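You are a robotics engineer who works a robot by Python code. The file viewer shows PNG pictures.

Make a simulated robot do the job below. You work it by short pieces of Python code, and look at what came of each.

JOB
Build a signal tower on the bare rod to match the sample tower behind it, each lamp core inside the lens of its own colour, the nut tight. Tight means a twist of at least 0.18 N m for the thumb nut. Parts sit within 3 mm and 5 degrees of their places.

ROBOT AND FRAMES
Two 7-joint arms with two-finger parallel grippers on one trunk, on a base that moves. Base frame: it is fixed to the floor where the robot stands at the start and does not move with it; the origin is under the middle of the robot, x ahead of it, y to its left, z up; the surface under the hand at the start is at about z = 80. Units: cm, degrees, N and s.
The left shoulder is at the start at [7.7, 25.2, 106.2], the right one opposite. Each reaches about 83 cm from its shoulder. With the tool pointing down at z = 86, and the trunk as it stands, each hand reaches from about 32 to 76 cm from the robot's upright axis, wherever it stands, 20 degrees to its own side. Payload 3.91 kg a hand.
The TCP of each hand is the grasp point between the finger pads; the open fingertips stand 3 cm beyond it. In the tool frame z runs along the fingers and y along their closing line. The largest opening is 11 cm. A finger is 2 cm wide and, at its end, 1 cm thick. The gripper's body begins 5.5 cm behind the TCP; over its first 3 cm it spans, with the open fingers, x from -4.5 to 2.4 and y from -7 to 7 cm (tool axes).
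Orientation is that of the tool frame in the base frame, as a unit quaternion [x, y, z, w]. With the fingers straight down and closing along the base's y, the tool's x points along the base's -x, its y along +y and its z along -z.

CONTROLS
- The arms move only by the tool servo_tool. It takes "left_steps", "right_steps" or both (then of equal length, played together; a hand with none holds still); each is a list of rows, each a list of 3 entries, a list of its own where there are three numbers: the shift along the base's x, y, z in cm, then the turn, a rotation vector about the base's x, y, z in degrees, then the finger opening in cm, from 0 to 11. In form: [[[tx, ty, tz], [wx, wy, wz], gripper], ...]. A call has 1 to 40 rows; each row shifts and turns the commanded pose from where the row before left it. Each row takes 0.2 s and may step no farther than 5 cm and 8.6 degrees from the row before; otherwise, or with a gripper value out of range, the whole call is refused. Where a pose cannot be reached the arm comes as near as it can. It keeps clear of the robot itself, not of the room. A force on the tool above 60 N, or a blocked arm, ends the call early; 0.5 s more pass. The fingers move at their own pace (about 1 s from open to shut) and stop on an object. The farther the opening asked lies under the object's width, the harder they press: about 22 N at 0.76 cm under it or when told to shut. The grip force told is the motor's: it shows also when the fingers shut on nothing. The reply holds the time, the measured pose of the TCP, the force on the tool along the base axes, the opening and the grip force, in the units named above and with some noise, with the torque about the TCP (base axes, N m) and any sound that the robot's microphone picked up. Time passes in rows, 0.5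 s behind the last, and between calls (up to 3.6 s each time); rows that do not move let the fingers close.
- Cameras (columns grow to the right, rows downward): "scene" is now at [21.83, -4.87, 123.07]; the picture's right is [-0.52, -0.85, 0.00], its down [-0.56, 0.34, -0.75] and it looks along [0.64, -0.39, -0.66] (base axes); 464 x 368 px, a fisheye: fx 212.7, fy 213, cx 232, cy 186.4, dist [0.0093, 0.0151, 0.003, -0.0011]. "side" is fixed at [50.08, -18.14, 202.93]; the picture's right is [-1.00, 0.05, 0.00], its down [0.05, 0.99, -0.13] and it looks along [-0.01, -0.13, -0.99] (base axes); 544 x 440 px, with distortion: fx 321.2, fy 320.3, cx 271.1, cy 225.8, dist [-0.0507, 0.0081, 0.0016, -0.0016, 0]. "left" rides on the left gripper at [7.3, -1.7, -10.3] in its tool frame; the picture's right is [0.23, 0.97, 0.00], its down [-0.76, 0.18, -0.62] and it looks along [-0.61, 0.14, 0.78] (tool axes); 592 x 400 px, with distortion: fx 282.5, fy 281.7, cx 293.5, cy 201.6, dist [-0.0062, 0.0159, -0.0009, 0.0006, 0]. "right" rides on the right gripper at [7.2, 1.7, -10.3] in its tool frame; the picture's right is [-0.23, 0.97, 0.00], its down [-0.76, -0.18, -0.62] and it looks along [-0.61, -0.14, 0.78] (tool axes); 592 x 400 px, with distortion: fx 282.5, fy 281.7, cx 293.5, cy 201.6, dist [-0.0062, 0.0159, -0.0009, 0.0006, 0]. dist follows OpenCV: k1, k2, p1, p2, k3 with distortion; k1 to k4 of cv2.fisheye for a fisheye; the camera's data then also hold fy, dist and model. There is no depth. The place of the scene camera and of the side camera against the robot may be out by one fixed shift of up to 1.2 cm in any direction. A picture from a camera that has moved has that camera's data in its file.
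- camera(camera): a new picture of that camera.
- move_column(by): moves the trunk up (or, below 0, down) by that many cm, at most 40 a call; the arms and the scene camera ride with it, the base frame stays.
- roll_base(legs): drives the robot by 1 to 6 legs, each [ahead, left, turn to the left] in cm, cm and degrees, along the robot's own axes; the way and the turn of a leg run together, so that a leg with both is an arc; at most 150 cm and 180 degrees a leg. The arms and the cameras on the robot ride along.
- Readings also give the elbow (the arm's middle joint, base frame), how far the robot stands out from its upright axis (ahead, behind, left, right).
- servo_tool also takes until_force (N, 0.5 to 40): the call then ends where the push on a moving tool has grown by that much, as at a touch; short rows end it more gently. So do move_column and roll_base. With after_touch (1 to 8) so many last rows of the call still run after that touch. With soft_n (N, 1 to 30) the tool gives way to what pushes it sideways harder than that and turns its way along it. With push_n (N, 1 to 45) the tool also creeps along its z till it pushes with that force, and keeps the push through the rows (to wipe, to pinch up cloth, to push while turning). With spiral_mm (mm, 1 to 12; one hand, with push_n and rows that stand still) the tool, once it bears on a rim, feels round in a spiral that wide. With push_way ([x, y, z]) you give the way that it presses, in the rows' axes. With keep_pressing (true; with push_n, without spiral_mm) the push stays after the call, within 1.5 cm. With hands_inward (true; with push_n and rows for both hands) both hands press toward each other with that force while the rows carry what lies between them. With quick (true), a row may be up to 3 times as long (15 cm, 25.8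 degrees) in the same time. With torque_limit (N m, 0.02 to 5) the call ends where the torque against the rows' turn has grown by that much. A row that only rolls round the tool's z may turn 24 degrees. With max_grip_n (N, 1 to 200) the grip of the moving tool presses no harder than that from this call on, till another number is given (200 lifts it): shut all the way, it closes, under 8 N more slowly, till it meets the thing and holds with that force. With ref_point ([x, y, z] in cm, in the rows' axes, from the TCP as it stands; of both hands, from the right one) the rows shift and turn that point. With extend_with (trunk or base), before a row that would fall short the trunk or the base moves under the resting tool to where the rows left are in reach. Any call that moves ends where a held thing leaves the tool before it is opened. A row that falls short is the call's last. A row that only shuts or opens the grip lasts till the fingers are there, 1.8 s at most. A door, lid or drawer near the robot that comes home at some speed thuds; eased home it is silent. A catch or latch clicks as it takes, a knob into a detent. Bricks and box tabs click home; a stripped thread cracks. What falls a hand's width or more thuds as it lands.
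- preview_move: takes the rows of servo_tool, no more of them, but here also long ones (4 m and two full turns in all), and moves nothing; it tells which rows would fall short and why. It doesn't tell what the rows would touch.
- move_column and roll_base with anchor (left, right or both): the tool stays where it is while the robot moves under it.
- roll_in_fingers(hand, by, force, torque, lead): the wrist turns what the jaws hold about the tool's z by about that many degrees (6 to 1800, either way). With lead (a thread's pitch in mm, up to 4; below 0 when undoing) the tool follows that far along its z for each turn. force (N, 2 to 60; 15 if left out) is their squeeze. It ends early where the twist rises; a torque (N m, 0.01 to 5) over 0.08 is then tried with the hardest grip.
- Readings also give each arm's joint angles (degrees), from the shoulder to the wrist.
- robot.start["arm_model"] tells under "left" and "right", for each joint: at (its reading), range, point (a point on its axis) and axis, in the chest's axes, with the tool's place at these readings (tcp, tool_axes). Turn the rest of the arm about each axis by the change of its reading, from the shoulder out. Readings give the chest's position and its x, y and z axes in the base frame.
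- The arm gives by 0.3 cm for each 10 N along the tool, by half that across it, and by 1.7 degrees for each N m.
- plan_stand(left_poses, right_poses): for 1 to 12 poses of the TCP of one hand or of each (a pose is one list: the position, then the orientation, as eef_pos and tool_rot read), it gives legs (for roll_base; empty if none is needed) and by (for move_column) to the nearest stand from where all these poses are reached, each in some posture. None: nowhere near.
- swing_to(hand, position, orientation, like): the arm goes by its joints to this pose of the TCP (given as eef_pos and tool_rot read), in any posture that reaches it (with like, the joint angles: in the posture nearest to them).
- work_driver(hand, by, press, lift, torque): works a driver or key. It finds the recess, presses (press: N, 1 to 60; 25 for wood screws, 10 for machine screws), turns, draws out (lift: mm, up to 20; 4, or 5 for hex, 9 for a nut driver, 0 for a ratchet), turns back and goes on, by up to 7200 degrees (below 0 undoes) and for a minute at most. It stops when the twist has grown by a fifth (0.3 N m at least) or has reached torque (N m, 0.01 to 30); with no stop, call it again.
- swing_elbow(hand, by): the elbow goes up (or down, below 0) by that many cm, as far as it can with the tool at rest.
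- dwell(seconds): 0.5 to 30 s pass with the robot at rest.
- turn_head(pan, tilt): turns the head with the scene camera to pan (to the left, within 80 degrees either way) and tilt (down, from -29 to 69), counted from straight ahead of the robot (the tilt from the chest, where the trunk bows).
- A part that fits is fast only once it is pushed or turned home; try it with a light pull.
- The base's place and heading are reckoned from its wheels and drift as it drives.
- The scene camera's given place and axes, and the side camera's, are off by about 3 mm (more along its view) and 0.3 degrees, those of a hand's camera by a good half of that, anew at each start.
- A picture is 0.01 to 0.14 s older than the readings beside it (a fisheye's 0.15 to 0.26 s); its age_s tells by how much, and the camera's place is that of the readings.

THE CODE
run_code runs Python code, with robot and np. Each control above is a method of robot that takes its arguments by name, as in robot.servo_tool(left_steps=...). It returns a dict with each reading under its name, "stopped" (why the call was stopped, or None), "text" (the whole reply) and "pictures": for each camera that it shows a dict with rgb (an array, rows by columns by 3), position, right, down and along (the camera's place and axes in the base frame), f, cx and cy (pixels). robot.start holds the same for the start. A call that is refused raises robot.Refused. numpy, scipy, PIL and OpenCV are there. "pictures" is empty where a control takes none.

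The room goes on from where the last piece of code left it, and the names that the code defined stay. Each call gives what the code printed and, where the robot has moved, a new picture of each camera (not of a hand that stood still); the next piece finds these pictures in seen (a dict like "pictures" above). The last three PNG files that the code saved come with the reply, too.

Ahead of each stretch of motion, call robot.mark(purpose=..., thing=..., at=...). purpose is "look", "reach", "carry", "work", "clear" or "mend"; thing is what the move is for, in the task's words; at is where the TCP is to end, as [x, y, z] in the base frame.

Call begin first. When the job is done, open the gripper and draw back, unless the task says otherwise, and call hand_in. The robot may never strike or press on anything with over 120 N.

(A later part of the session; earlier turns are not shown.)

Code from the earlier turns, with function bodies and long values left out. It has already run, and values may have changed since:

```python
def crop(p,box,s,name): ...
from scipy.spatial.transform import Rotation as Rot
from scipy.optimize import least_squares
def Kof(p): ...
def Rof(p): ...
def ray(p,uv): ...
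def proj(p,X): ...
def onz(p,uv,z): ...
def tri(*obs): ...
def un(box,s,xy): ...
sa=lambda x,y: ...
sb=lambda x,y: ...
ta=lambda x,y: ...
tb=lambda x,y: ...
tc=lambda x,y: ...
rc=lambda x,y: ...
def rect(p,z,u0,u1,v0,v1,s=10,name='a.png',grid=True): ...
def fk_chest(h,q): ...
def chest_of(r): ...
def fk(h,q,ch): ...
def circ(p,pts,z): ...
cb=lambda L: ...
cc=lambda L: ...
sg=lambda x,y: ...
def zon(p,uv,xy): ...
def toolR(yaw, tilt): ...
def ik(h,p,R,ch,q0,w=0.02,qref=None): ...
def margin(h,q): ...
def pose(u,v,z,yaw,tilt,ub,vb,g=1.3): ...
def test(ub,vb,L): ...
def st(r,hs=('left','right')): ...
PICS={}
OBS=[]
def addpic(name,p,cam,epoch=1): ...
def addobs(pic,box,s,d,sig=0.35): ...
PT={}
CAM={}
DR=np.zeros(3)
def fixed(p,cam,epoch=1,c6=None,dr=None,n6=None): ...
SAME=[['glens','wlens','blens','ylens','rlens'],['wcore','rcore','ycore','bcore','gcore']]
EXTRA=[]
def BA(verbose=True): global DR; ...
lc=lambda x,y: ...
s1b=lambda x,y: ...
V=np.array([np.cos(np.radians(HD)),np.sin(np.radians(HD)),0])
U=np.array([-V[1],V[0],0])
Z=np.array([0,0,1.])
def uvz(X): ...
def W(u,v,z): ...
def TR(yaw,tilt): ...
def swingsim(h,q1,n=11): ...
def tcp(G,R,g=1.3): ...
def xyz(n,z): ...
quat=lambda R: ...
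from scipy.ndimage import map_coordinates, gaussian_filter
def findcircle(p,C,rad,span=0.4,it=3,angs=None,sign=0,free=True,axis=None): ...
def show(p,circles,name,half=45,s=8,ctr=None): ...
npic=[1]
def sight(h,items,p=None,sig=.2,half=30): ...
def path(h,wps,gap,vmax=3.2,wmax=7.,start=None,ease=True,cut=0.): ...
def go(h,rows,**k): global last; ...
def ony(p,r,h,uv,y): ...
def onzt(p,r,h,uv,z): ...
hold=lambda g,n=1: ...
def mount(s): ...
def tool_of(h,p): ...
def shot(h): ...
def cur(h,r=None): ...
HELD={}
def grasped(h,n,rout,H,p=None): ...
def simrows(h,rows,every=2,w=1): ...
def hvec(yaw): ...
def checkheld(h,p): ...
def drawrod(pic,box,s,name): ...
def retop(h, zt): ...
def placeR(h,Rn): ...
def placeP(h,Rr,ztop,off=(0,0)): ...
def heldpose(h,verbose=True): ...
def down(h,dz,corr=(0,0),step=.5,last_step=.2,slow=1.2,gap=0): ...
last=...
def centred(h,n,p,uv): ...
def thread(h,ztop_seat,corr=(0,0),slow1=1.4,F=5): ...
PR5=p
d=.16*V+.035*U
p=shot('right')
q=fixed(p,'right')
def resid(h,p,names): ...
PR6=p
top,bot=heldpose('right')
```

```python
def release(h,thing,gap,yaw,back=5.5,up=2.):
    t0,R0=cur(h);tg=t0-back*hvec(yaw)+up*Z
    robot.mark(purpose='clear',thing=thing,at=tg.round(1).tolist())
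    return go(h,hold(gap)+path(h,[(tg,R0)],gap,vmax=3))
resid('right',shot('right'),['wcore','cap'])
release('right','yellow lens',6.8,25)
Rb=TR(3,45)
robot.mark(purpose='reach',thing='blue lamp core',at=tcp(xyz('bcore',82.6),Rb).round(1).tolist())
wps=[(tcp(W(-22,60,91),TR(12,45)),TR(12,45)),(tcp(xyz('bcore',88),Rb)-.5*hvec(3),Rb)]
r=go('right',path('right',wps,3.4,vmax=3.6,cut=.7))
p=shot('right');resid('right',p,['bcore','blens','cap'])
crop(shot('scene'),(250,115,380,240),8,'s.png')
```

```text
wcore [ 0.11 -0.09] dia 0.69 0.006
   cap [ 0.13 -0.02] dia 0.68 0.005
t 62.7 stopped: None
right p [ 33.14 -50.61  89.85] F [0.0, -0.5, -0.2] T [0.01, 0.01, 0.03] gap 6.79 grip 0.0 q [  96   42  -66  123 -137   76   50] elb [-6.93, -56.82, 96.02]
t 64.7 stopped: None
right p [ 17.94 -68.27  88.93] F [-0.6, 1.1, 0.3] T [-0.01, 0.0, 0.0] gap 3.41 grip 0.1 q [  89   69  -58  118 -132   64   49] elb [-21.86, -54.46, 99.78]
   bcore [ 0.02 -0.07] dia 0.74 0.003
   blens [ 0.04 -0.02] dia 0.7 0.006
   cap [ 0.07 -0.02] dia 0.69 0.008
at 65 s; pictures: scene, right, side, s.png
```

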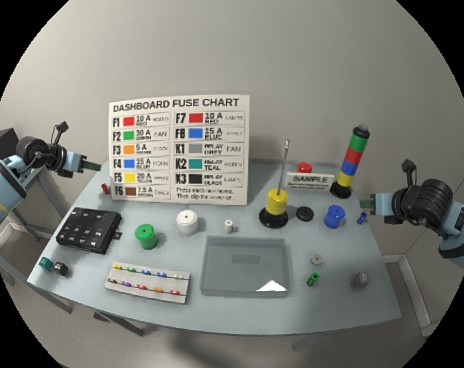

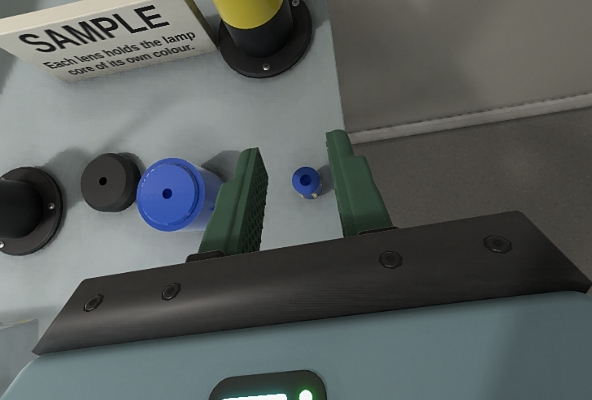

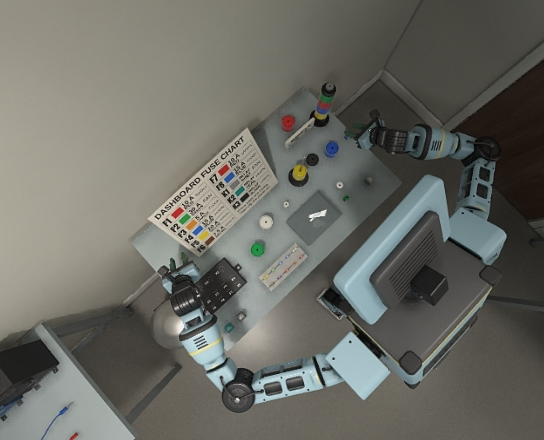

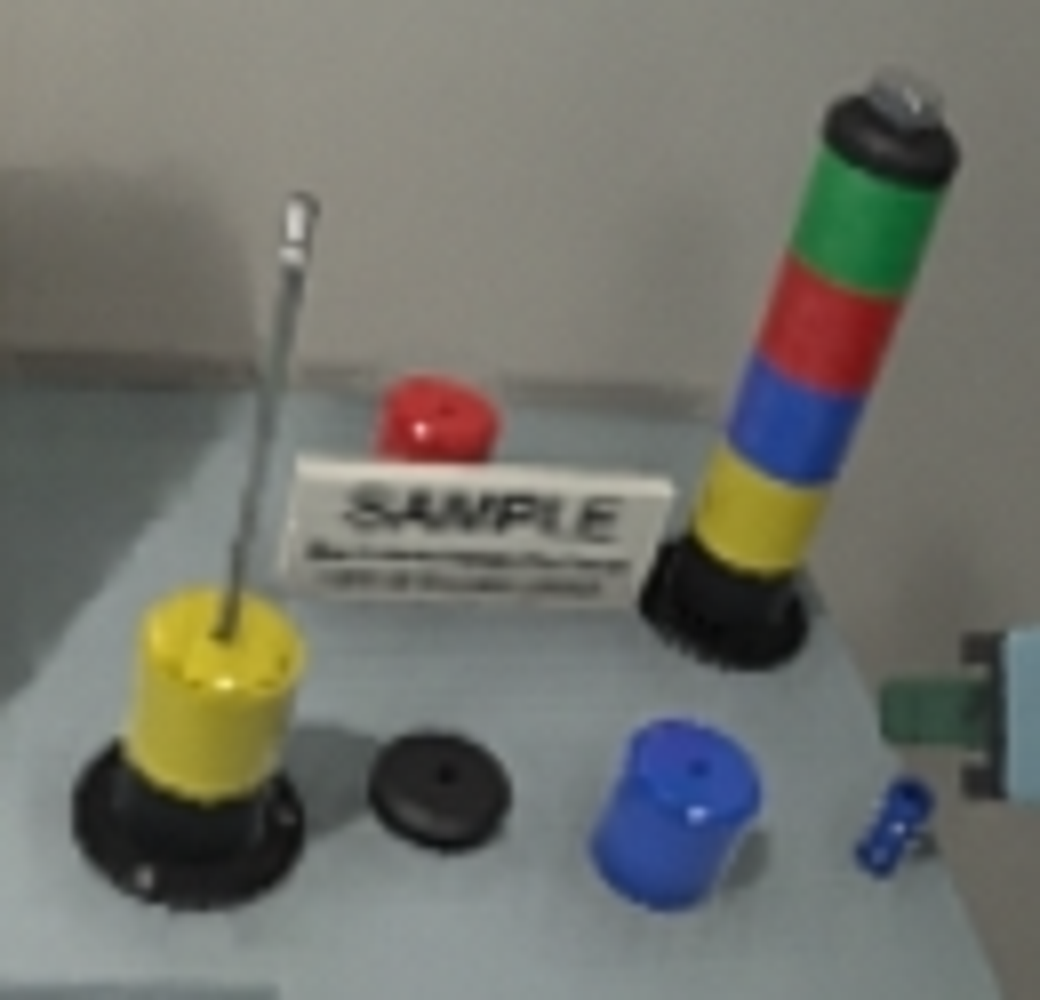

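```python
import inspect
PR7=p
def addall(h,p,names,extra={}):
    npic[0]+=1;nm=f'{h[0].upper()}{npic[0]}';addpic(nm,p,h);q=fixed(p,h)
    for n in names:
        uv0=proj(q,PT[n])[0]
        if not(8<uv0[0]<584 and 8<uv0[1]<260):continue
        C,r_,uv,e=findcircle(q,PT[n],.35,span=.8,sign=1)
        if e<.02 and abs(2*r_-.68)<.1:OBS.append((nm,n,uv,.2))
    for n,uv in extra.items():OBS.append((nm,n,np.array(uv),.25))
    return nm
addall('right',PR5,['rlens','glens','wlens'],{'rod':(292.1,165.1)});addall('right',PR6,['rlens','glens','wlens'],{'rod':(288.4,163.4)});addall('right',PR7,['bcore','blens','cap'])
NZ=np.array([.05,.05,.05,.07,.07,.07]);NOISE={}
def BA(verbose=True):
    global DR
    names=sorted({o[1] for o in OBS});cams=sorted({v['cam'] for v in PICS.values()});hp=[k for k,v in PICS.items() if v['cam'] in('left','right')]
    x0=np.r_[np.concatenate([PT[n] for n in names]),np.concatenate([CAM.get(c,np.zeros(6)) for c in cams]),DR,np.concatenate([NOISE.get(k,np.zeros(6)) for k in hp])]
    by={k:[o for o in OBS if o[0]==k] for k in PICS}
    def unp(x):
        a=3*len(names);b=a+6*len(cams)
        return dict(zip(names,x[:a].reshape(-1,3))),dict(zip(cams,x[a:b].reshape(-1,6))),x[b:b+3],dict(zip(hp,x[b+3:].reshape(-1,6)))
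    def f(x,det=False):
        pt,cm,dr,nz=unp(x);out=[];D={}
        for k,v in PICS.items():
            if not by[k]:continue
            q=fixed(v['p'],v['cam'],v['epoch'],cm[v['cam']],dr,nz.get(k))
            e=proj(q,[pt[o[1]] for o in by[k]])-np.array([o[2] for o in by[k]]);D[k]=e
            out.append((e/np.array([o[3] for o in by[k]])[:,None]).ravel())
        if det:return D
        for c in cams: out.append(cm[c]/(np.array([.12,.12,.2,.15,.15,.15]) if c in('left','right') else np.array([.7,.7,.8,.3,.3,.3])))
        out.append(dr/[1,1,1.])
        for k in hp: out.append(nz[k]/NZ)
        for g in SAME:
            z=np.array([pt[n][2] for n in g if n in pt]);out.append((z-z.mean())/.02)
        for e in EXTRA: out.append(np.atleast_1d(e(pt,cm)))
        return np.concatenate(out)
    s=least_squares(f,x0);pt,cm,DR,nz=unp(s.x);PT.update(pt);CAM.update(cm);NOISE.update(nz)
    sd=np.sqrt(np.diag(np.linalg.pinv(s.jac.T@s.jac)))
    if verbose:
        for i,n in enumerate(names):print(f'{n:7s}',PT[n],'sd',sd[3*i:3*i+3])
        for c in('left','right'):print(c,CAM[c])
        for k in hp:print(k,nz[k])
        print('chi2',round(2*s.cost,1),'dof',len(s.fun)-len(x0))
BA()
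def locate(h,p,names,verbose=True):
    """camera corrected by the holes of parts that still stand on the bench"""
    q=fixed(p,h);X=[];uvs=[];used=[]
    for n in names:
        uv0=proj(q,PT[n])[0]
        if not(8<uv0[0]<584 and 8<uv0[1]<260) or (PT[n]-q['position'])@q['along']<0:continue
        C,r_,uv,e=findcircle(q,PT[n],.35,span=.8,sign=1)
        if e<.02 and abs(2*r_-.68)<.1 and np.linalg.norm(C-PT[n])<.45:X.append(PT[n]);uvs.append(uv);used.append(n)
    if not X:
        print('no landmarks');return q
    s=least_squares(lambda x:np.r_[((proj(fixed(p,h,n6=x),X)-uvs)/.25).ravel(),x/NZ],np.zeros(6))
    if verbose:print('landmarks',used,'pose fix',s.x,'px',np.abs(s.fun[:-6]).max()*.25)
    return fixed(p,h,n6=s.x)
def heldtrue(h,names,p=None):
    p=shot(h) if p is None else p;q=locate(h,p,names);q0=fixed(p,h);t,Rt=tool_of(h,p)
    D=Rof(q)@Rof(q0).T;top=q['position']+D@(t+Rt@HELD[h]['top']-q0['position']);up=D@Rt@HELD[h]['up'];bot=top-HELD[h]['H']*up
    print('TRUE top-rod',np.round(top[:2]-PT['rod'][:2],3),'z',round(top[2],2),'| bottom-rod',np.round(bot[:2]-PT['rod'][:2],3),'z',round(bot[2],2),'| lean',np.degrees(up[:2]))
    return top,bot,q
tg=tcp(xyz('bcore',82.7),Rb)
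r=go('right',path('right',[(tg,Rb)],3.4,vmax=1.8)+hold(3.4)+hold(0))
print('err',cur('right')[0]-tg,Rot.from_matrix(cur('right')[1]@Rb.T).as_rotvec(degrees=True))
PG=shot('right');grasped('right','bcore',.9,3.5,PG)
```

```text
bcore   [ 18.92 -69.16  83.52] sd [0.04 0.04 0.1 ]
blens   [ 25.81 -63.23  84.64] sd [0.04 0.04 0.1 ]
cap     [ 33.17 -59.94  81.46] sd [0.04 0.04 0.11]
gcore   [ 21.05 -43.75  83.52] sd [0.05 0.06 0.1 ]
glens   [ 55.35 -24.47  84.64] sd [0.04 0.04 0.1 ]
nut     [ 23.15 -49.03  81.46] sd [0.05 0.05 0.12]
rcore   [ 82.87 -22.07  83.52] sd [0.06 0.05 0.1 ]
rlens   [ 42.63 -74.45  84.65] sd [0.05 0.05 0.1 ]
rod     [ 39.05 -53.04 103.36] sd [0.04 0.04 0.11]
samp    [ 29.53 -77.55 103.6 ] sd [0.09 0.19 0.16]
wcore   [ 44.21 -41.53  83.52] sd [0.04 0.04 0.1 ]
wlens   [ 51.99 -34.76  84.65] sd [0.04 0.04 0.1 ]
ycore   [69.86  2.1  83.52] sd [0.05 0.05 0.1 ]
ylens   [ 16.96 -58.8   84.64] sd [0.04 0.04 0.1 ]
left [ 0.09  0.14  0.16  0.02  0.06 -0.06]
right [-0.11  0.01 -0.03 -0.07  0.09 -0.01]
R0 [ 0.   -0.01  0.02  0.    0.03  0.01]
L1 [ 0.01  0.    0.04 -0.01  0.   -0.01]
R1 [-0.01  0.01  0.01 -0.01 -0.02 -0.  ]
L2 [-0.02  0.03  0.02 -0.03 -0.04 -0.01]
L3 [ 0.   -0.05 -0.    0.03  0.    0.  ]
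L4 [-0.    0.04 -0.03  0.01  0.02 -0.02]
L5 [-0.   -0.05 -0.01  0.02 -0.   -0.  ]
L6 [ 0.04  0.06 -0.01 -0.03  0.02  0.02]
L7 [-0.01 -0.01 -0.    0.01 -0.    0.  ]
R8 [ 0.03 -0.04 -0.04  0.05 -0.   -0.01]
R9 [-0.03 -0.03 -0.01  0.02 -0.02  0.01]
R10 [ 0.02 -0.02  0.04  0.01  0.06 -0.01]
R11 [ 0.    0.08  0.01 -0.07  0.02 -0.01]
R12 [-0.02  0.01 -0.06 -0.01 -0.06 -0.  ]
R13 [ 0.01  0.    0.04 -0.01  0.02  0.01]
chi2 58.8 dof 145
t 66.6 stopped: None
right p [ 18.42 -68.5   83.42] F [-0.3, 0.1, -0.2] T [-0.01, 0.0, 0.0] gap 1.64 grip 21.8 q [  85   67  -63  115 -140   58   53] elb [-21.47, -54.44, 98.23]
err [ 0.08 -0.09 -0.06] [ 0.    0.02 -0.02]
hole [ 0.05 -0.04  0.  ] 0.736 [291.94 169.71] 0.004 | rim [ 0.06 -0.01  0.  ] 1.772 0.009
{'n': 'bcore', 'top': array([ 0.58, -0.02,  0.64]), 'up': array([ 0.71,  0.  , -0.71]), 'H': 3.5, 'uv': array([291.94, 169.71]), 'rout': 0.9, 'dout': np.float64(1.77192685115518)}
at 67 s; pictures: scene, right, side, s.png
```

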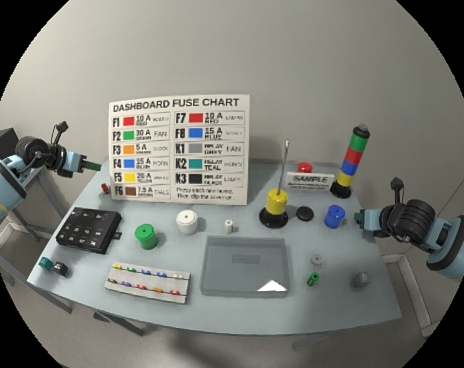

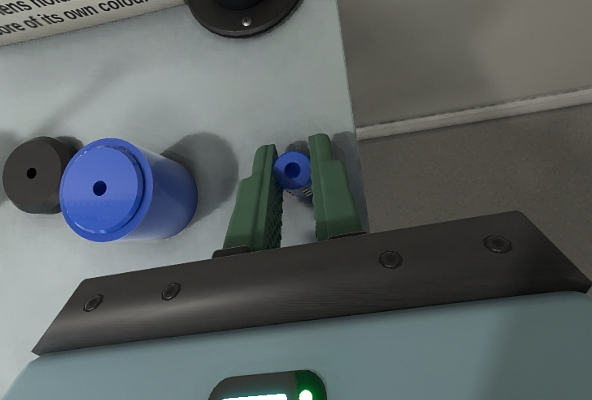

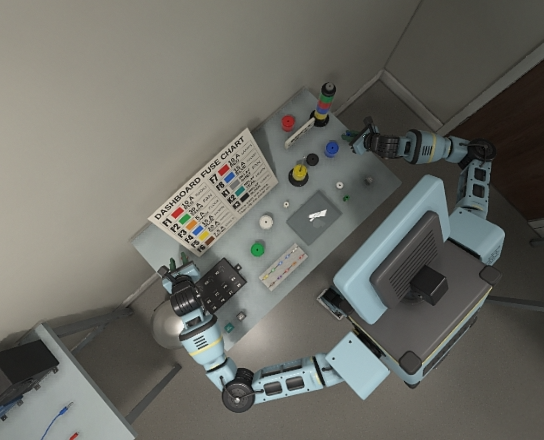

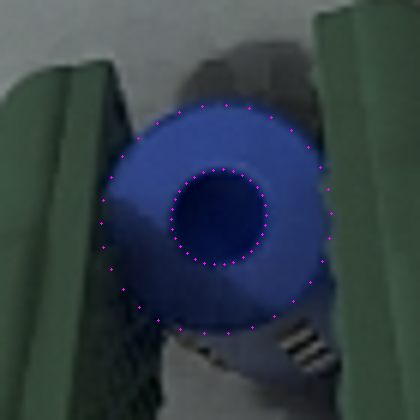

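```python
def carry(h,thing,yaw,tilt,above,seat,via,lift=8,vmax=3.8):
    Rp=placeR(h,TR(yaw,tilt));t0,R0=cur(h);zr=PT['rod'][2];H=HELD[h]['H']
    wps=[(t0+Z*lift,R0)]+via+[(placeP(h,Rp,zr+H+2.0)-2.0*hvec(yaw),Rp),(placeP(h,Rp,zr+H+1.8),Rp)]
    rows=path(h,wps,0,vmax=vmax,cut=.7)
    rows+=path(h,[(placeP(h,Rp,zr+above),Rp)],0,vmax=1.6 if above<H else .6,start=wps[-1])
    pv=robot.preview_move(**{h+'_steps':rows})['text'];print(len(rows),pv)
    if not pv.startswith('every row'):return
    robot.mark(purpose='carry',thing=thing,at=placeP(h,Rp,seat).round(1).tolist())
    r=go(h,rows);heldpose(h);return r
r=carry('right','blue lamp core',25,45,3.5+.7,92.1,[(tcp(W(-22,62,104),TR(14,45)),TR(14,45))])
p=shot('right');checkheld('right',p);top,bot,q=heldtrue('right',['rlens','glens','wlens','wcore','blens','cap'],p)
show(q,[(top,.35),(bot,.9),(PT['rod'],.3),(PT['rod']-Z*3,.3),(PT['rod']-Z*6,.3),(PT['rod']-Z*10,.3)],'s.png',40,12,ctr=(300,185))
```

```text
17 every row is in reach
t 70.3 stopped: None
right p [ 38.16 -52.69 107.55] F [0.5, -0.2, -0.2] T [0.02, -0.02, 0.01] gap 1.63 grip 21.8 q [ 118   31  -60  106 -119   86   43] elb [0.46, -57.13, 105.99]
top-rod [-0.03  0.07] z 107.47 | bottom-rod [-0.01  0.07] z 103.97 | lean [-0.25  0.09]
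held hole moved [ 0.01 -0.01  0.  ] dia 0.732 [ 0.02 -0.18] 0.004
landmarks ['rlens', 'glens', 'wlens', 'cap'] pose fix [ 0.01 -0.01  0.04 -0.    0.02 -0.03] px 0.12717417375989726
TRUE top-rod [-0.02  0.06] z 107.44 | bottom-rod [-0.    0.06] z 103.94 | lean [-0.25  0.12]
at 70 s; pictures: scene, right, side, s.png
```

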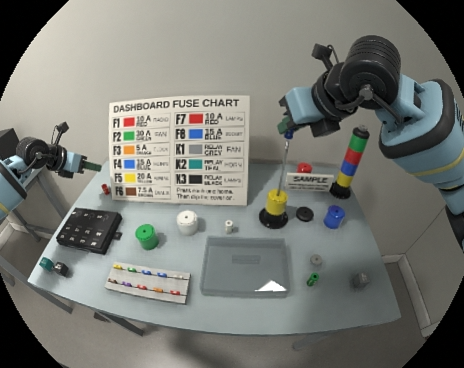

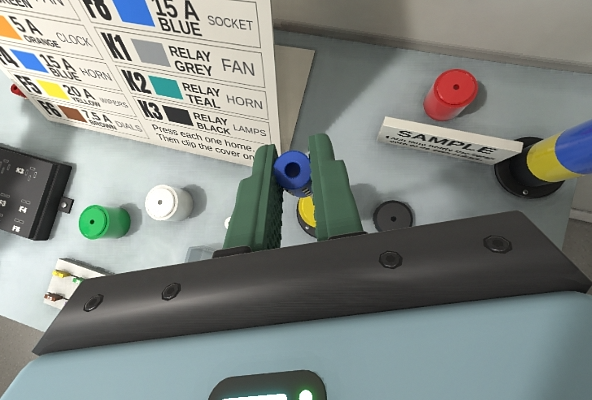

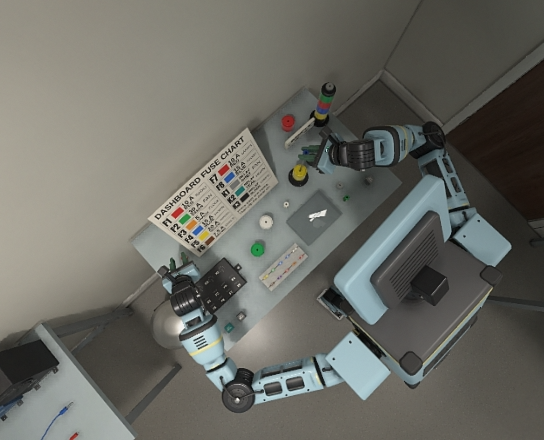

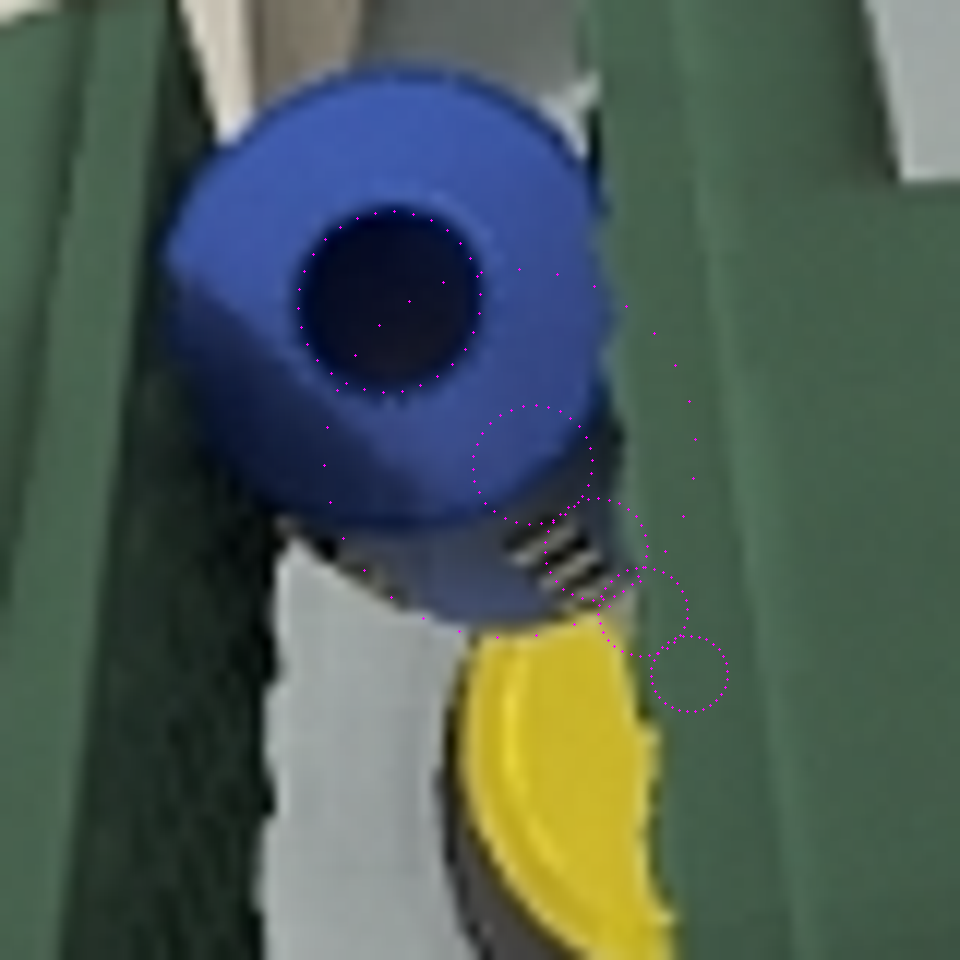

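```python
top,bot=thread('right',92.12,tuple(PT['rod'][:2]-bot[:2]),F=6)
```

```text
t 78.4 stopped: None
right p [ 38.15 -52.66  91.79] F [0.5, -0.2, 5.2] T [0.01, 0.03, 0.01] gap 1.63 grip 21.6 q [ 102   36  -67  111 -134   73   47] elb [-2.71, -56.45, 97.78]
top-rod [0.06 0.03] z 91.92 | bottom-rod [0.09 0.02] z 88.42 | lean [-0.51  0.14]
at 78 s; pictures: scene, right, side
```

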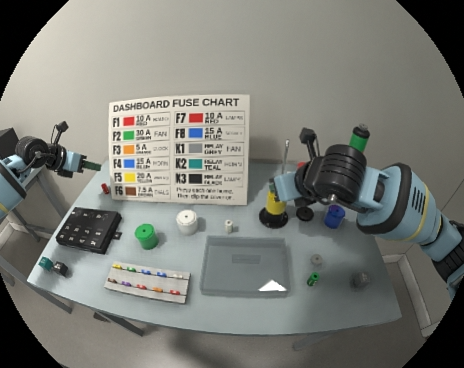

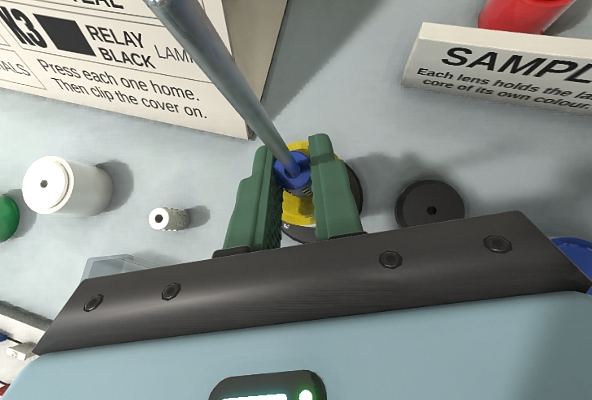

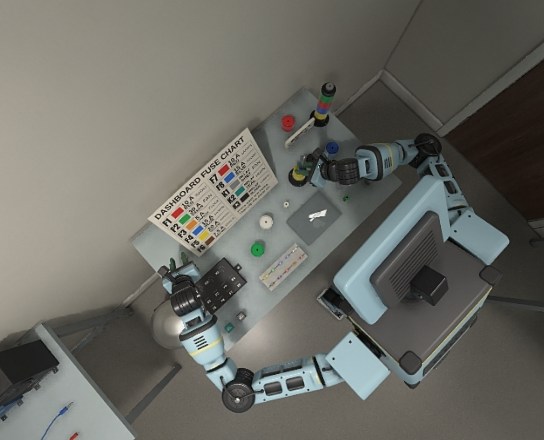

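```python
release('right','blue lamp core',3.4,25,back=4.5,up=1.)
Rb=TR(15,45);tg=tcp(xyz('blens',83.0),Rb)
robot.mark(purpose='reach',thing='blue lens',at=tg.round(1).tolist())
wps=[(tcp(xyz('blens',89.5),Rb)-1.5*hvec(15),Rb),(tcp(xyz('blens',86),Rb),Rb),(tg,Rb)]
rows=path('right',wps[:2],7.0,vmax=3.2,cut=.6)+path('right',wps[2:],7.0,vmax=1.5,start=wps[1])
r=go('right',rows+hold(7.0)+hold(0))
print('err',cur('right')[0]-tg,Rot.from_matrix(cur('right')[1]@Rb.T).as_rotvec(degrees=True))
PG=shot('right');grasped('right','blens',2.0,4.6,PG)
```

```text
t 80.5 stopped: None
right p [ 34.04 -51.05  92.4 ] F [-0.3, -0.1, -0.8] T [-0.02, 0.0, 0.02] gap 3.41 grip 0.1 q [ 101   41  -66  121 -134   77   50] elb [-6.25, -56.68, 97.78]
t 84.1 stopped: None
right p [ 25.11 -62.67  84.  ] F [-0.1, -0.1, 0.7] T [-0.03, -0.02, -0.01] gap 4.8 grip 22.1 q [  89   59  -65  117 -138   60   47] elb [-17.0, -55.71, 96.6]
err [0.03 0.22 0.03] [-0.    0.11  0.34]
hole [0.06 0.18 0.  ] 0.697 [289.63 163.53] 0.004 | rim [0.11 0.17 0.  ] 3.896 0.013
{'n': 'blens', 'top': array([1.18, 0.02, 0.19]), 'up': array([ 0.71,  0.  , -0.71]), 'H': 4.6, 'uv': array([289.63, 163.53]), 'rout': 2.0, 'dout': np.float64(3.8959567468289302)}
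at 84 s; pictures: scene, right, side, s.png
```

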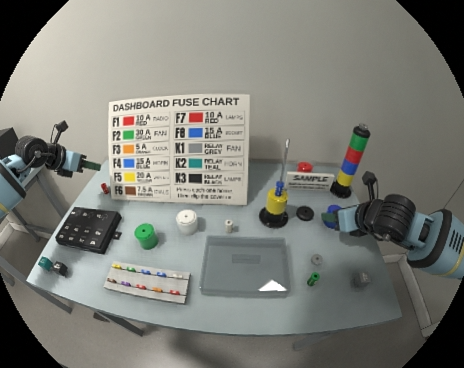

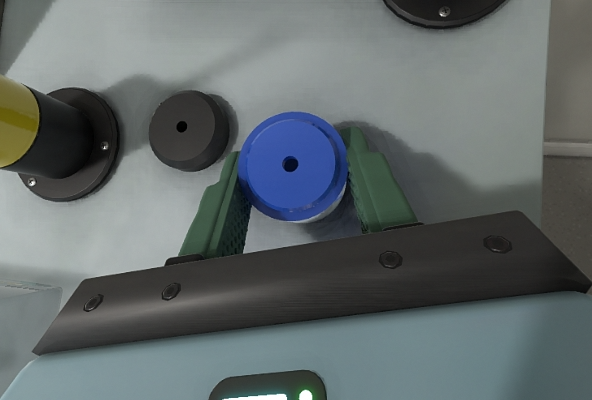

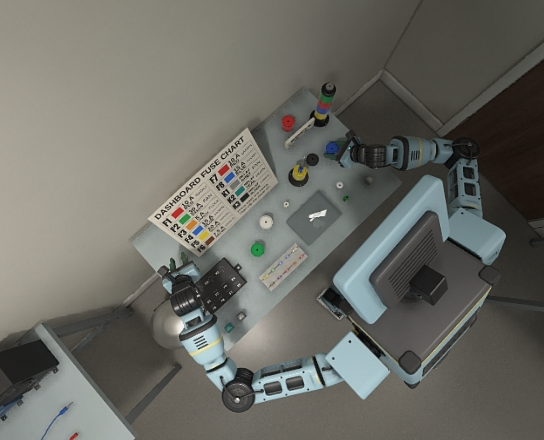

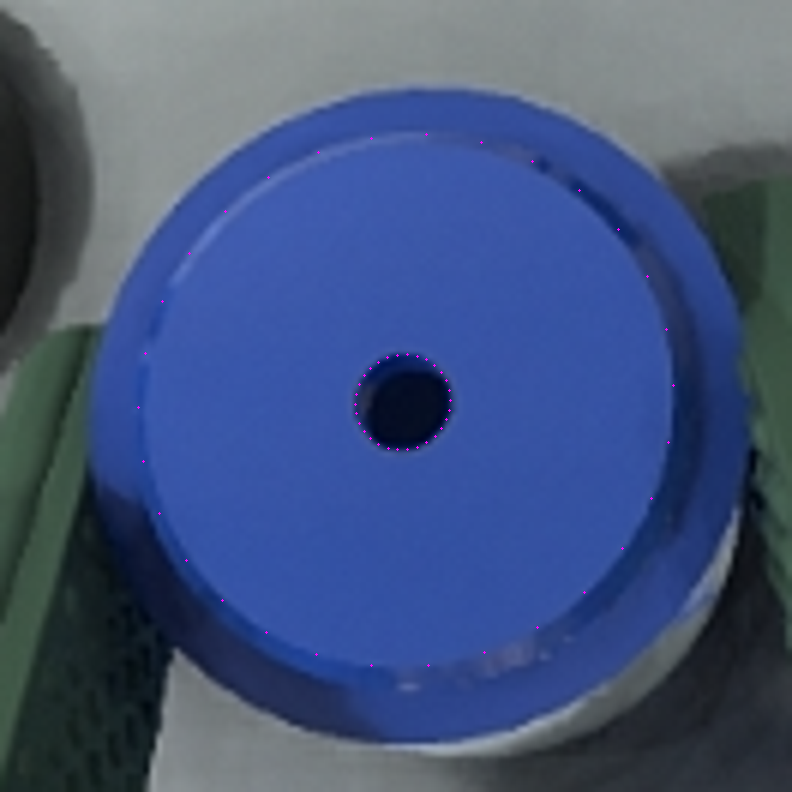

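```python
r=carry('right','blue lens',25,45,1.0,92.7,[(tcp(W(-19,62.5,107.5),TR(18,45)),TR(18,45))])
p=shot('right');checkheld('right',p);top,bot,q=heldtrue('right',['rlens','glens','wlens','wcore','cap'],p)
def peek(h,p,q):
    q2=dict(q);q2['rgb']=np.clip(255*(q['rgb']/255.)**.6,0,255).astype(np.uint8)
    show(q2,[(PT['rod'],.2),(PT['rod']-Z*.1,.3)],'s.png',15,26,ctr=HELD[h]['uv'])
peek('right',p,q)
```

```text
17 every row is in reach
t 87.9 stopped: None
right p [ 38.29 -52.86 103.73] F [0.4, -0.3, -0.5] T [0.0, 0.05, 0.03] gap 4.8 grip 21.8 q [ 116   33  -63  108 -121   83   44] elb [-0.46, -57.34, 104.44]
top-rod [0.08 0.01] z 104.55 | bottom-rod [0.06 0.01] z 99.95 | lean [0.32 0.06]
held hole moved [ 0. -0.  0.] dia 0.703 [ 0.   -0.04] 0.005
landmarks ['rlens', 'glens', 'wlens', 'cap'] pose fix [ 0.06 -0.04  0.05 -0.01  0.01 -0.04] px 0.5763848078208866
TRUE top-rod [ 0.09 -0.05] z 104.5 | bottom-rod [ 0.07 -0.06] z 99.9 | lean [0.33 0.07]
at 88 s; pictures: scene, right, side, s.png
```

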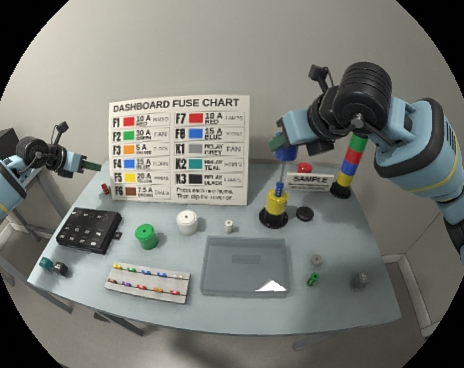

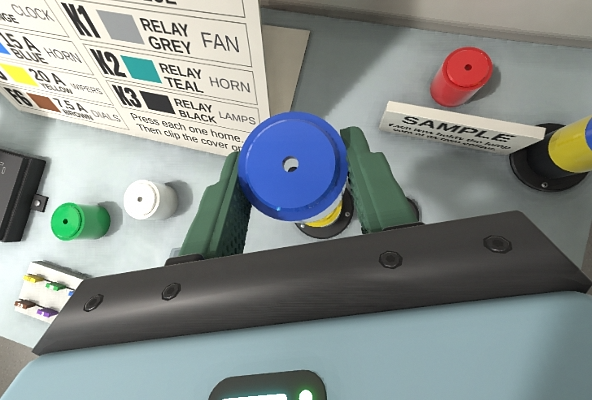

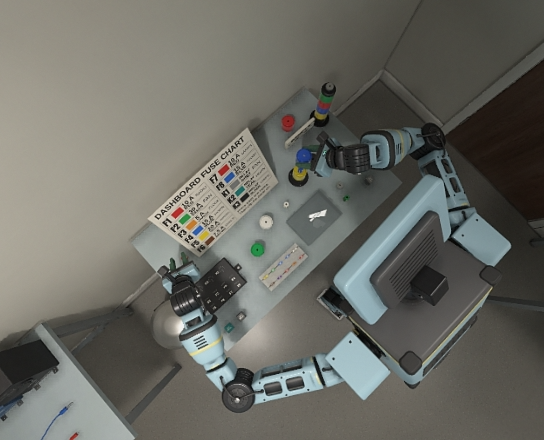

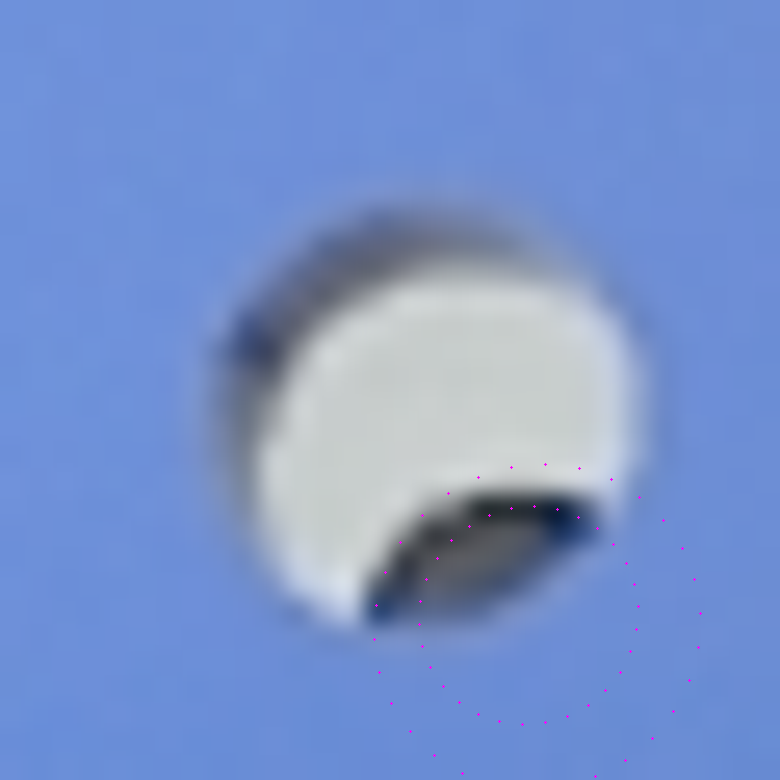

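```python
top,bot=thread('right',92.7,(-.10,.07),F=6)
crop(shot('scene'),(250,150,330,240),10,'s.png')
```

```text
t 94.7 stopped: stopped in row 29 (right hand): the force on the tool changed by as much as was asked; the commanded pose now lies on the row's line, as far along as the tool got
right p [ 38.02 -52.56  92.09] F [0.1, -0.1, 0.5] T [0.03, 0.02, 0.03] gap 4.8 grip 21.6 q [ 104   36  -69  112 -133   74   48] elb [-2.62, -56.66, 98.27]
  > stopped in row 29 (right hand): the force on the tool changed by as much as was asked; the commanded pose now lies on the row's line, as far along as the tool got
top-rod [-0.03  0.19] z 92.97 | bottom-rod [-0.03  0.18] z 88.37 | lean [0.03 0.06]
at 95 s; pictures: scene, right, side, s.png
```

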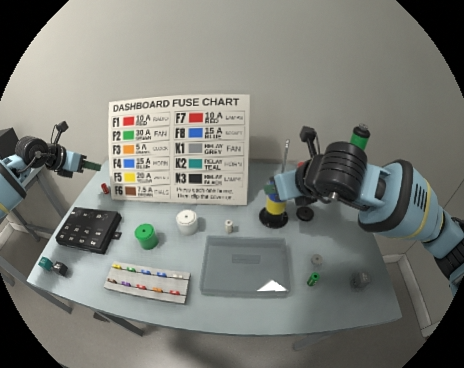

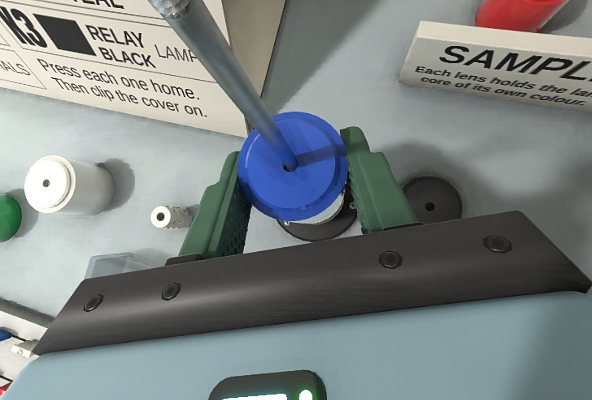

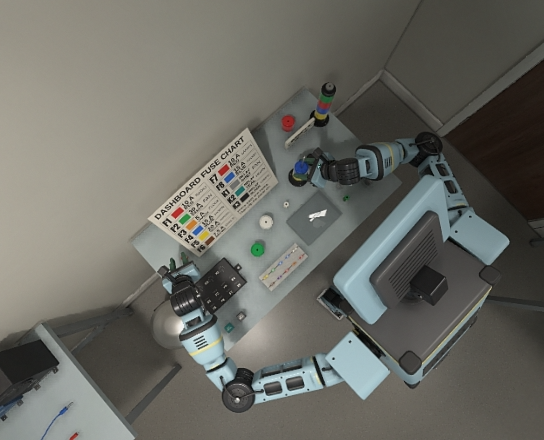

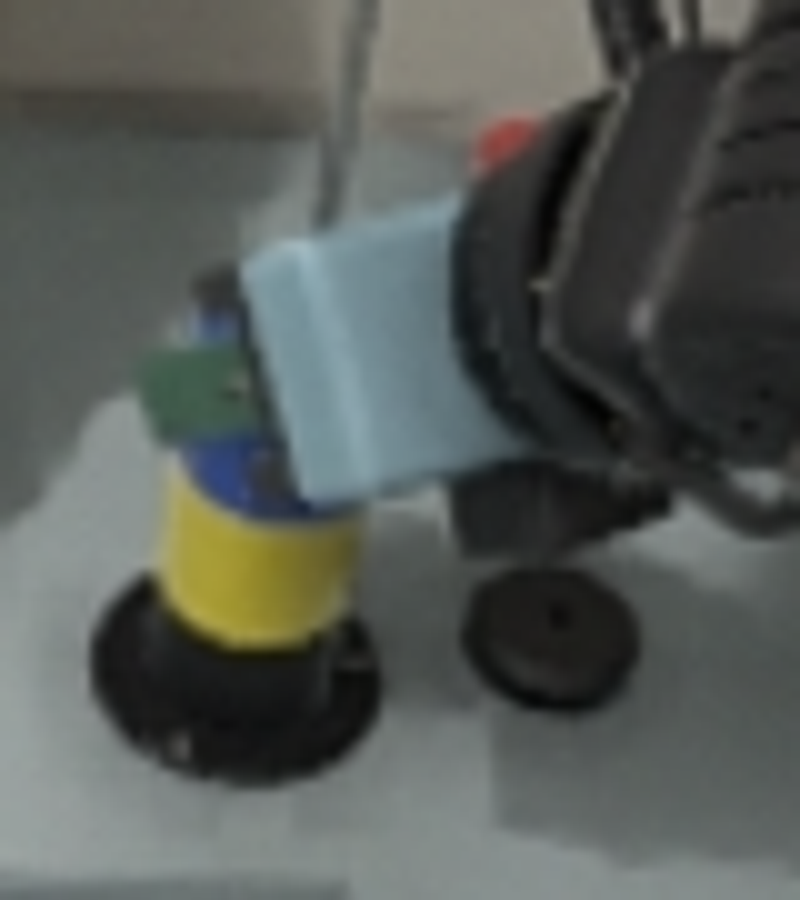

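```python
p=shot('right');top,bot,q=heldtrue('right',['wlens','wcore','cap'],p)
print(tool_of('right',p)[0],last['right_eef_pos'])
q0=fixed(p,'right');t,Rt=tool_of('right',p);C0=t+Rt@HELD['right']['top']
C2,r2,uv2,e2=findcircle(q0,C0-Z*.35,2.5,span=.3);print('rim',C2-C0,2*r2,e2)
C2,r2,uv2,e2=findcircle(fixed(PG,'right'),tool_of('right',PG)[0]+tool_of('right',PG)[1]@HELD['right']['top']-Z*.35,2.5,span=.3);print('rim at grasp',2*r2,e2,uv2)
crop(p,(230,100,370,250),7,'s.png')
```

```text
landmarks ['wlens', 'wcore', 'cap'] pose fix [ 0.08  0.01 -0.01 -0.    0.03 -0.05] px 0.3434882049136547
TRUE top-rod [-0.08  0.12] z 92.97 | bottom-rod [-0.09  0.11] z 88.37 | lean [0.04 0.09]
[ 38.14 -52.44  92.27] [38.02, -52.56, 92.09]
rim [ 0.02 -0.01 -0.35] 4.937637231094576 0.0029144199383684477
rim at grasp 4.939090722726585 0.0047791539915577694 [290.91 164.99]
at 95 s; pictures: s.png
```

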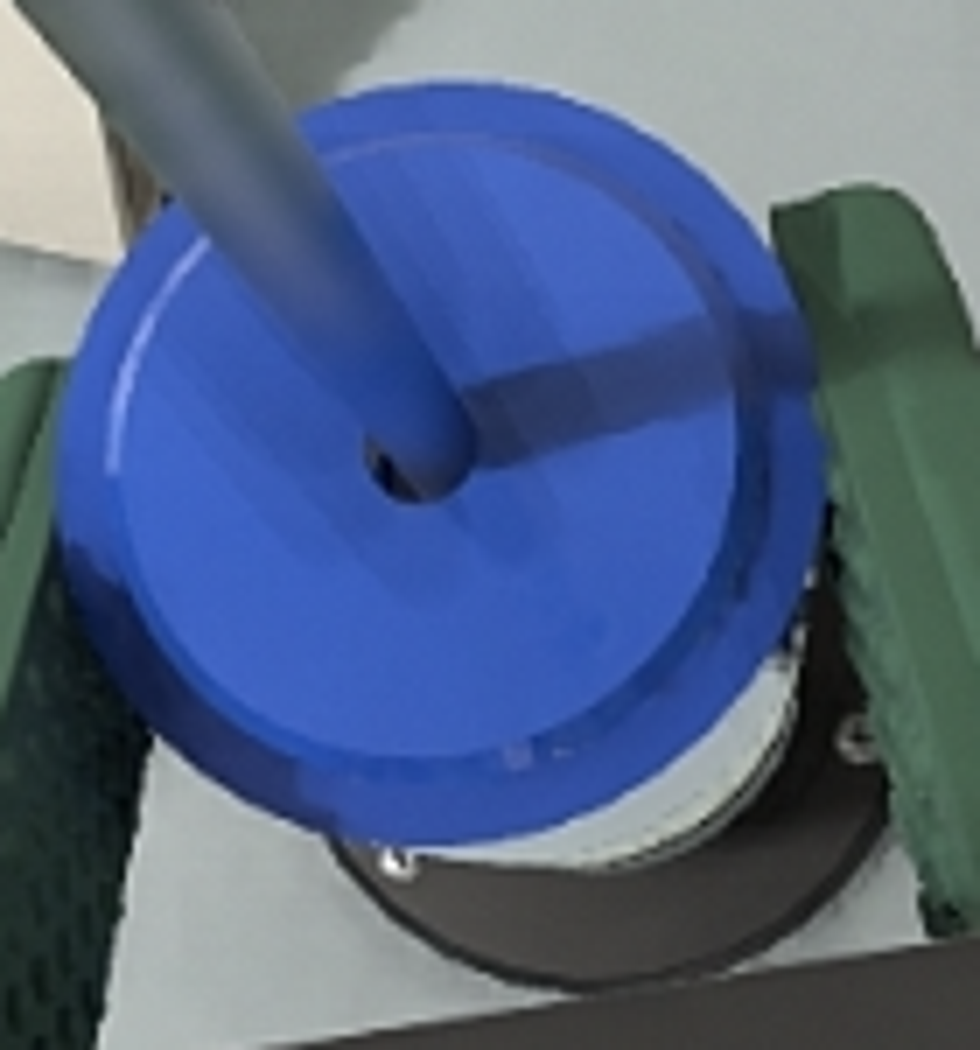

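```python
r=go('right',[[[.08,-.11,0],[0,0,0],0]]+[[[0,0,-.13],[0,0,0],0]]*5,until_force=7)
p=shot('right');top,bot,q=heldtrue('right',['wlens','wcore','cap'],p)
```

```text
t 96.2 stopped: stopped in row 5 (right hand): the force on the tool changed by as much as was asked; the commanded pose now lies on the row's line, as far along as the tool got
right p [ 38.11 -52.73  92.23] F [-2.8, 1.1, 1.0] T [-0.02, 0.02, 0.02] gap 4.8 grip 22.0 q [ 104   36  -69  111 -133   74   48] elb [-2.29, -56.77, 98.18]
  > stopped in row 5 (right hand): the force on the tool changed by as much as was asked; the commanded pose now lies on the row's line, as far along as the tool got
landmarks ['wlens', 'wcore', 'cap'] pose fix [ 0.04  0.05 -0.01 -0.03 -0.    0.05] px 0.25454209449324594
TRUE top-rod [0.01 0.02] z 92.96 | bottom-rod [0.01 0.01] z 88.36 | lean [0.03 0.11]
at 96 s; pictures: scene, side
```

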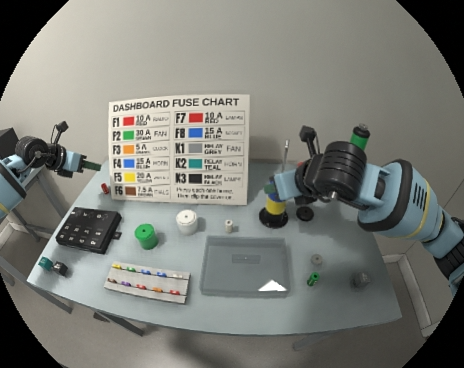

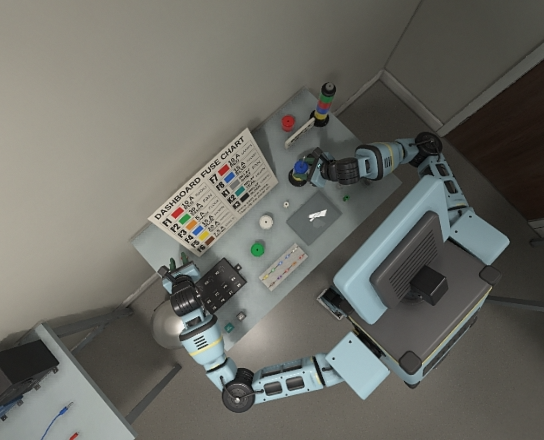

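```python
def pic(k):
    v=PICS[k];return fixed(v['p'],v['cam'],v['epoch'],n6=NOISE.get(k))
def bands(q,c,z0=81,z1=104,rad=2.5,angs=(-25,0,25)):
    c=np.array(c[:2]);n=q['position'][:2]-c;a0=np.arctan2(n[1],n[0]);zs=np.arange(z0,z1,.02);im=q['rgb'].astype(float);res=[]
    for da in angs:
        a=a0+np.radians(da);X=np.c_[np.tile(c+rad*np.array([np.cos(a),np.sin(a)]),(len(zs),1)),zs];uv=proj(q,X)
        ok=(uv[:,0]>1)&(uv[:,0]<im.shape[1]-2)&(uv[:,1]>1)&(uv[:,1]<im.shape[0]-2)&((X-q['position'])@q['along']>1)
        pr=np.stack([map_coordinates(im[...,k],[uv[:,1],uv[:,0]],order=1,mode='nearest') for k in range(3)],-1)
        g=np.linalg.norm(np.gradient(gaussian_filter(pr,(5,0)),axis=0),axis=1)*ok
        from scipy.signal import find_peaks
        pk,_=find_peaks(g,height=1.2,distance=25);res.append([(round(zs[i],2),round(g[i],1)) for i in pk]);print(da,[(float(a),float(b)) for a,b in res[-1]])
for k in ('R10','L4','L5','R13'):
    print(k);bands(pic(k),PT['samp'])
s=shot('scene');qs=fixed(s,'scene1');print('scene sample');bands(qs,PT['samp']);print('scene mine');bands(qs,PT['rod'],81,94)
q=pic('R10');show(q,[(xyz('samp',z),2.5) for z in(84,88.2,92.4)]+[(xyz('samp',80.6),4)],'s.png',65,7,ctr=(527,100))
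```

```text
R10
-25 [(84.18, 11.3), (88.4, 9.4), (92.6, 8.0)]
0 [(84.22, 14.0), (88.44, 9.7), (92.62, 8.5)]
25 [(84.26, 11.0), (88.46, 8.3), (92.64, 6.8)]
L4
-25 [(84.08, 8.3), (88.34, 7.4)]
0 [(84.1, 10.2), (88.38, 8.1)]
25 [(84.18, 8.6), (88.4, 7.6), (92.56, 6.5)]
L5
-25 [(84.06, 10.2), (88.3, 8.1)]
0 [(84.12, 10.5), (88.38, 9.1)]
25 [(84.2, 9.6), (88.42, 8.9), (92.54, 6.3)]
R13
-25 [(84.24, 11.8)]
0 [(84.24, 10.3)]
25 [(84.26, 7.9)]
scene sample
-25 [(84.74, 1.4), (88.7, 2.3), (89.36, 1.9), (90.88, 2.1), (91.42, 2.2), (92.94, 2.4), (93.44, 3.5), (94.74, 5.1), (95.4, 4.9), (97.92, 3.0), (101.06, 3.9), (101.92, 1.2), (103.38, 4.4)]
0 [(84.94, 1.8), (88.84, 2.9), (89.36, 1.3), (91.56, 2.2), (92.96, 2.0), (93.58, 1.7), (94.92, 2.7), (95.44, 2.4), (98.26, 2.4), (100.96, 3.0), (101.84, 2.4), (102.46, 2.2), (103.1, 2.5), (103.84, 1.3)]
25 [(84.6, 1.3), (88.6, 1.6), (89.16, 1.3), (91.42, 1.3), (92.86, 1.7), (94.58, 1.5), (95.12, 1.5), (97.9, 2.3), (101.0, 3.1), (101.88, 1.4), (103.36, 2.6)]
scene mine
-25 [(84.02, 4.8), (88.48, 4.1), (92.54, 1.3), (93.76, 2.7)]
0 [(83.86, 4.9), (88.36, 3.1), (90.98, 2.7)]
25 [(83.9, 4.2), (88.4, 3.1), (89.06, 4.4)]
at 96 s; pictures: s.png
```

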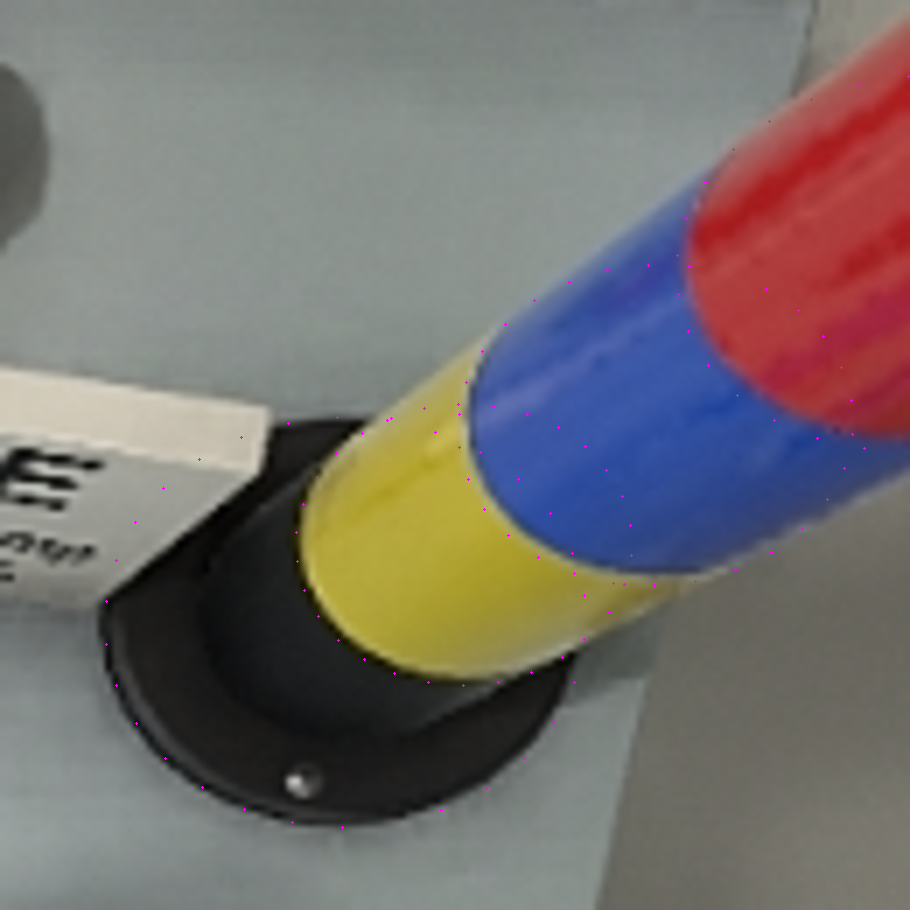

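```python
bands(pic('S1'),PT['samp']+[-.03,.08,0])
ss=[shot('scene') for i in range(6)];m=dict(ss[0]);m['rgb']=np.mean([x['rgb'] for x in ss],0);bands(fixed(m,'scene1'),PT['rod'],81,92,angs=(-40,-20,0,20,40))
crop(np.clip(m['rgb']*1.3,0,255).astype(np.uint8),(256,180,300,230),20,'s.png')
```

```text
-25 [(84.1, 6.6), (88.48, 3.5), (92.62, 2.6), (96.9, 2.5), (101.04, 4.7), (101.84, 1.5), (102.54, 1.5), (103.34, 4.4)]
0 [(84.24, 6.0), (88.52, 4.4), (92.58, 2.7), (96.84, 2.7), (101.04, 3.1), (101.82, 2.1), (102.42, 2.4), (103.04, 3.9)]
25 [(84.26, 5.2), (88.54, 4.7), (92.54, 2.8), (96.86, 2.7), (100.98, 3.6), (101.86, 1.8), (103.36, 4.2)]
-40 [(84.1, 4.3), (88.4, 3.0)]
-20 [(84.08, 5.0), (88.36, 4.3)]
0 [(83.86, 4.9), (88.36, 3.2), (91.0, 2.7)]
20 [(83.94, 4.8), (88.44, 3.4), (89.12, 4.9)]
40 [(84.4, 2.7), (88.24, 1.4), (88.92, 4.2)]
at 96 s; pictures: s.png
```

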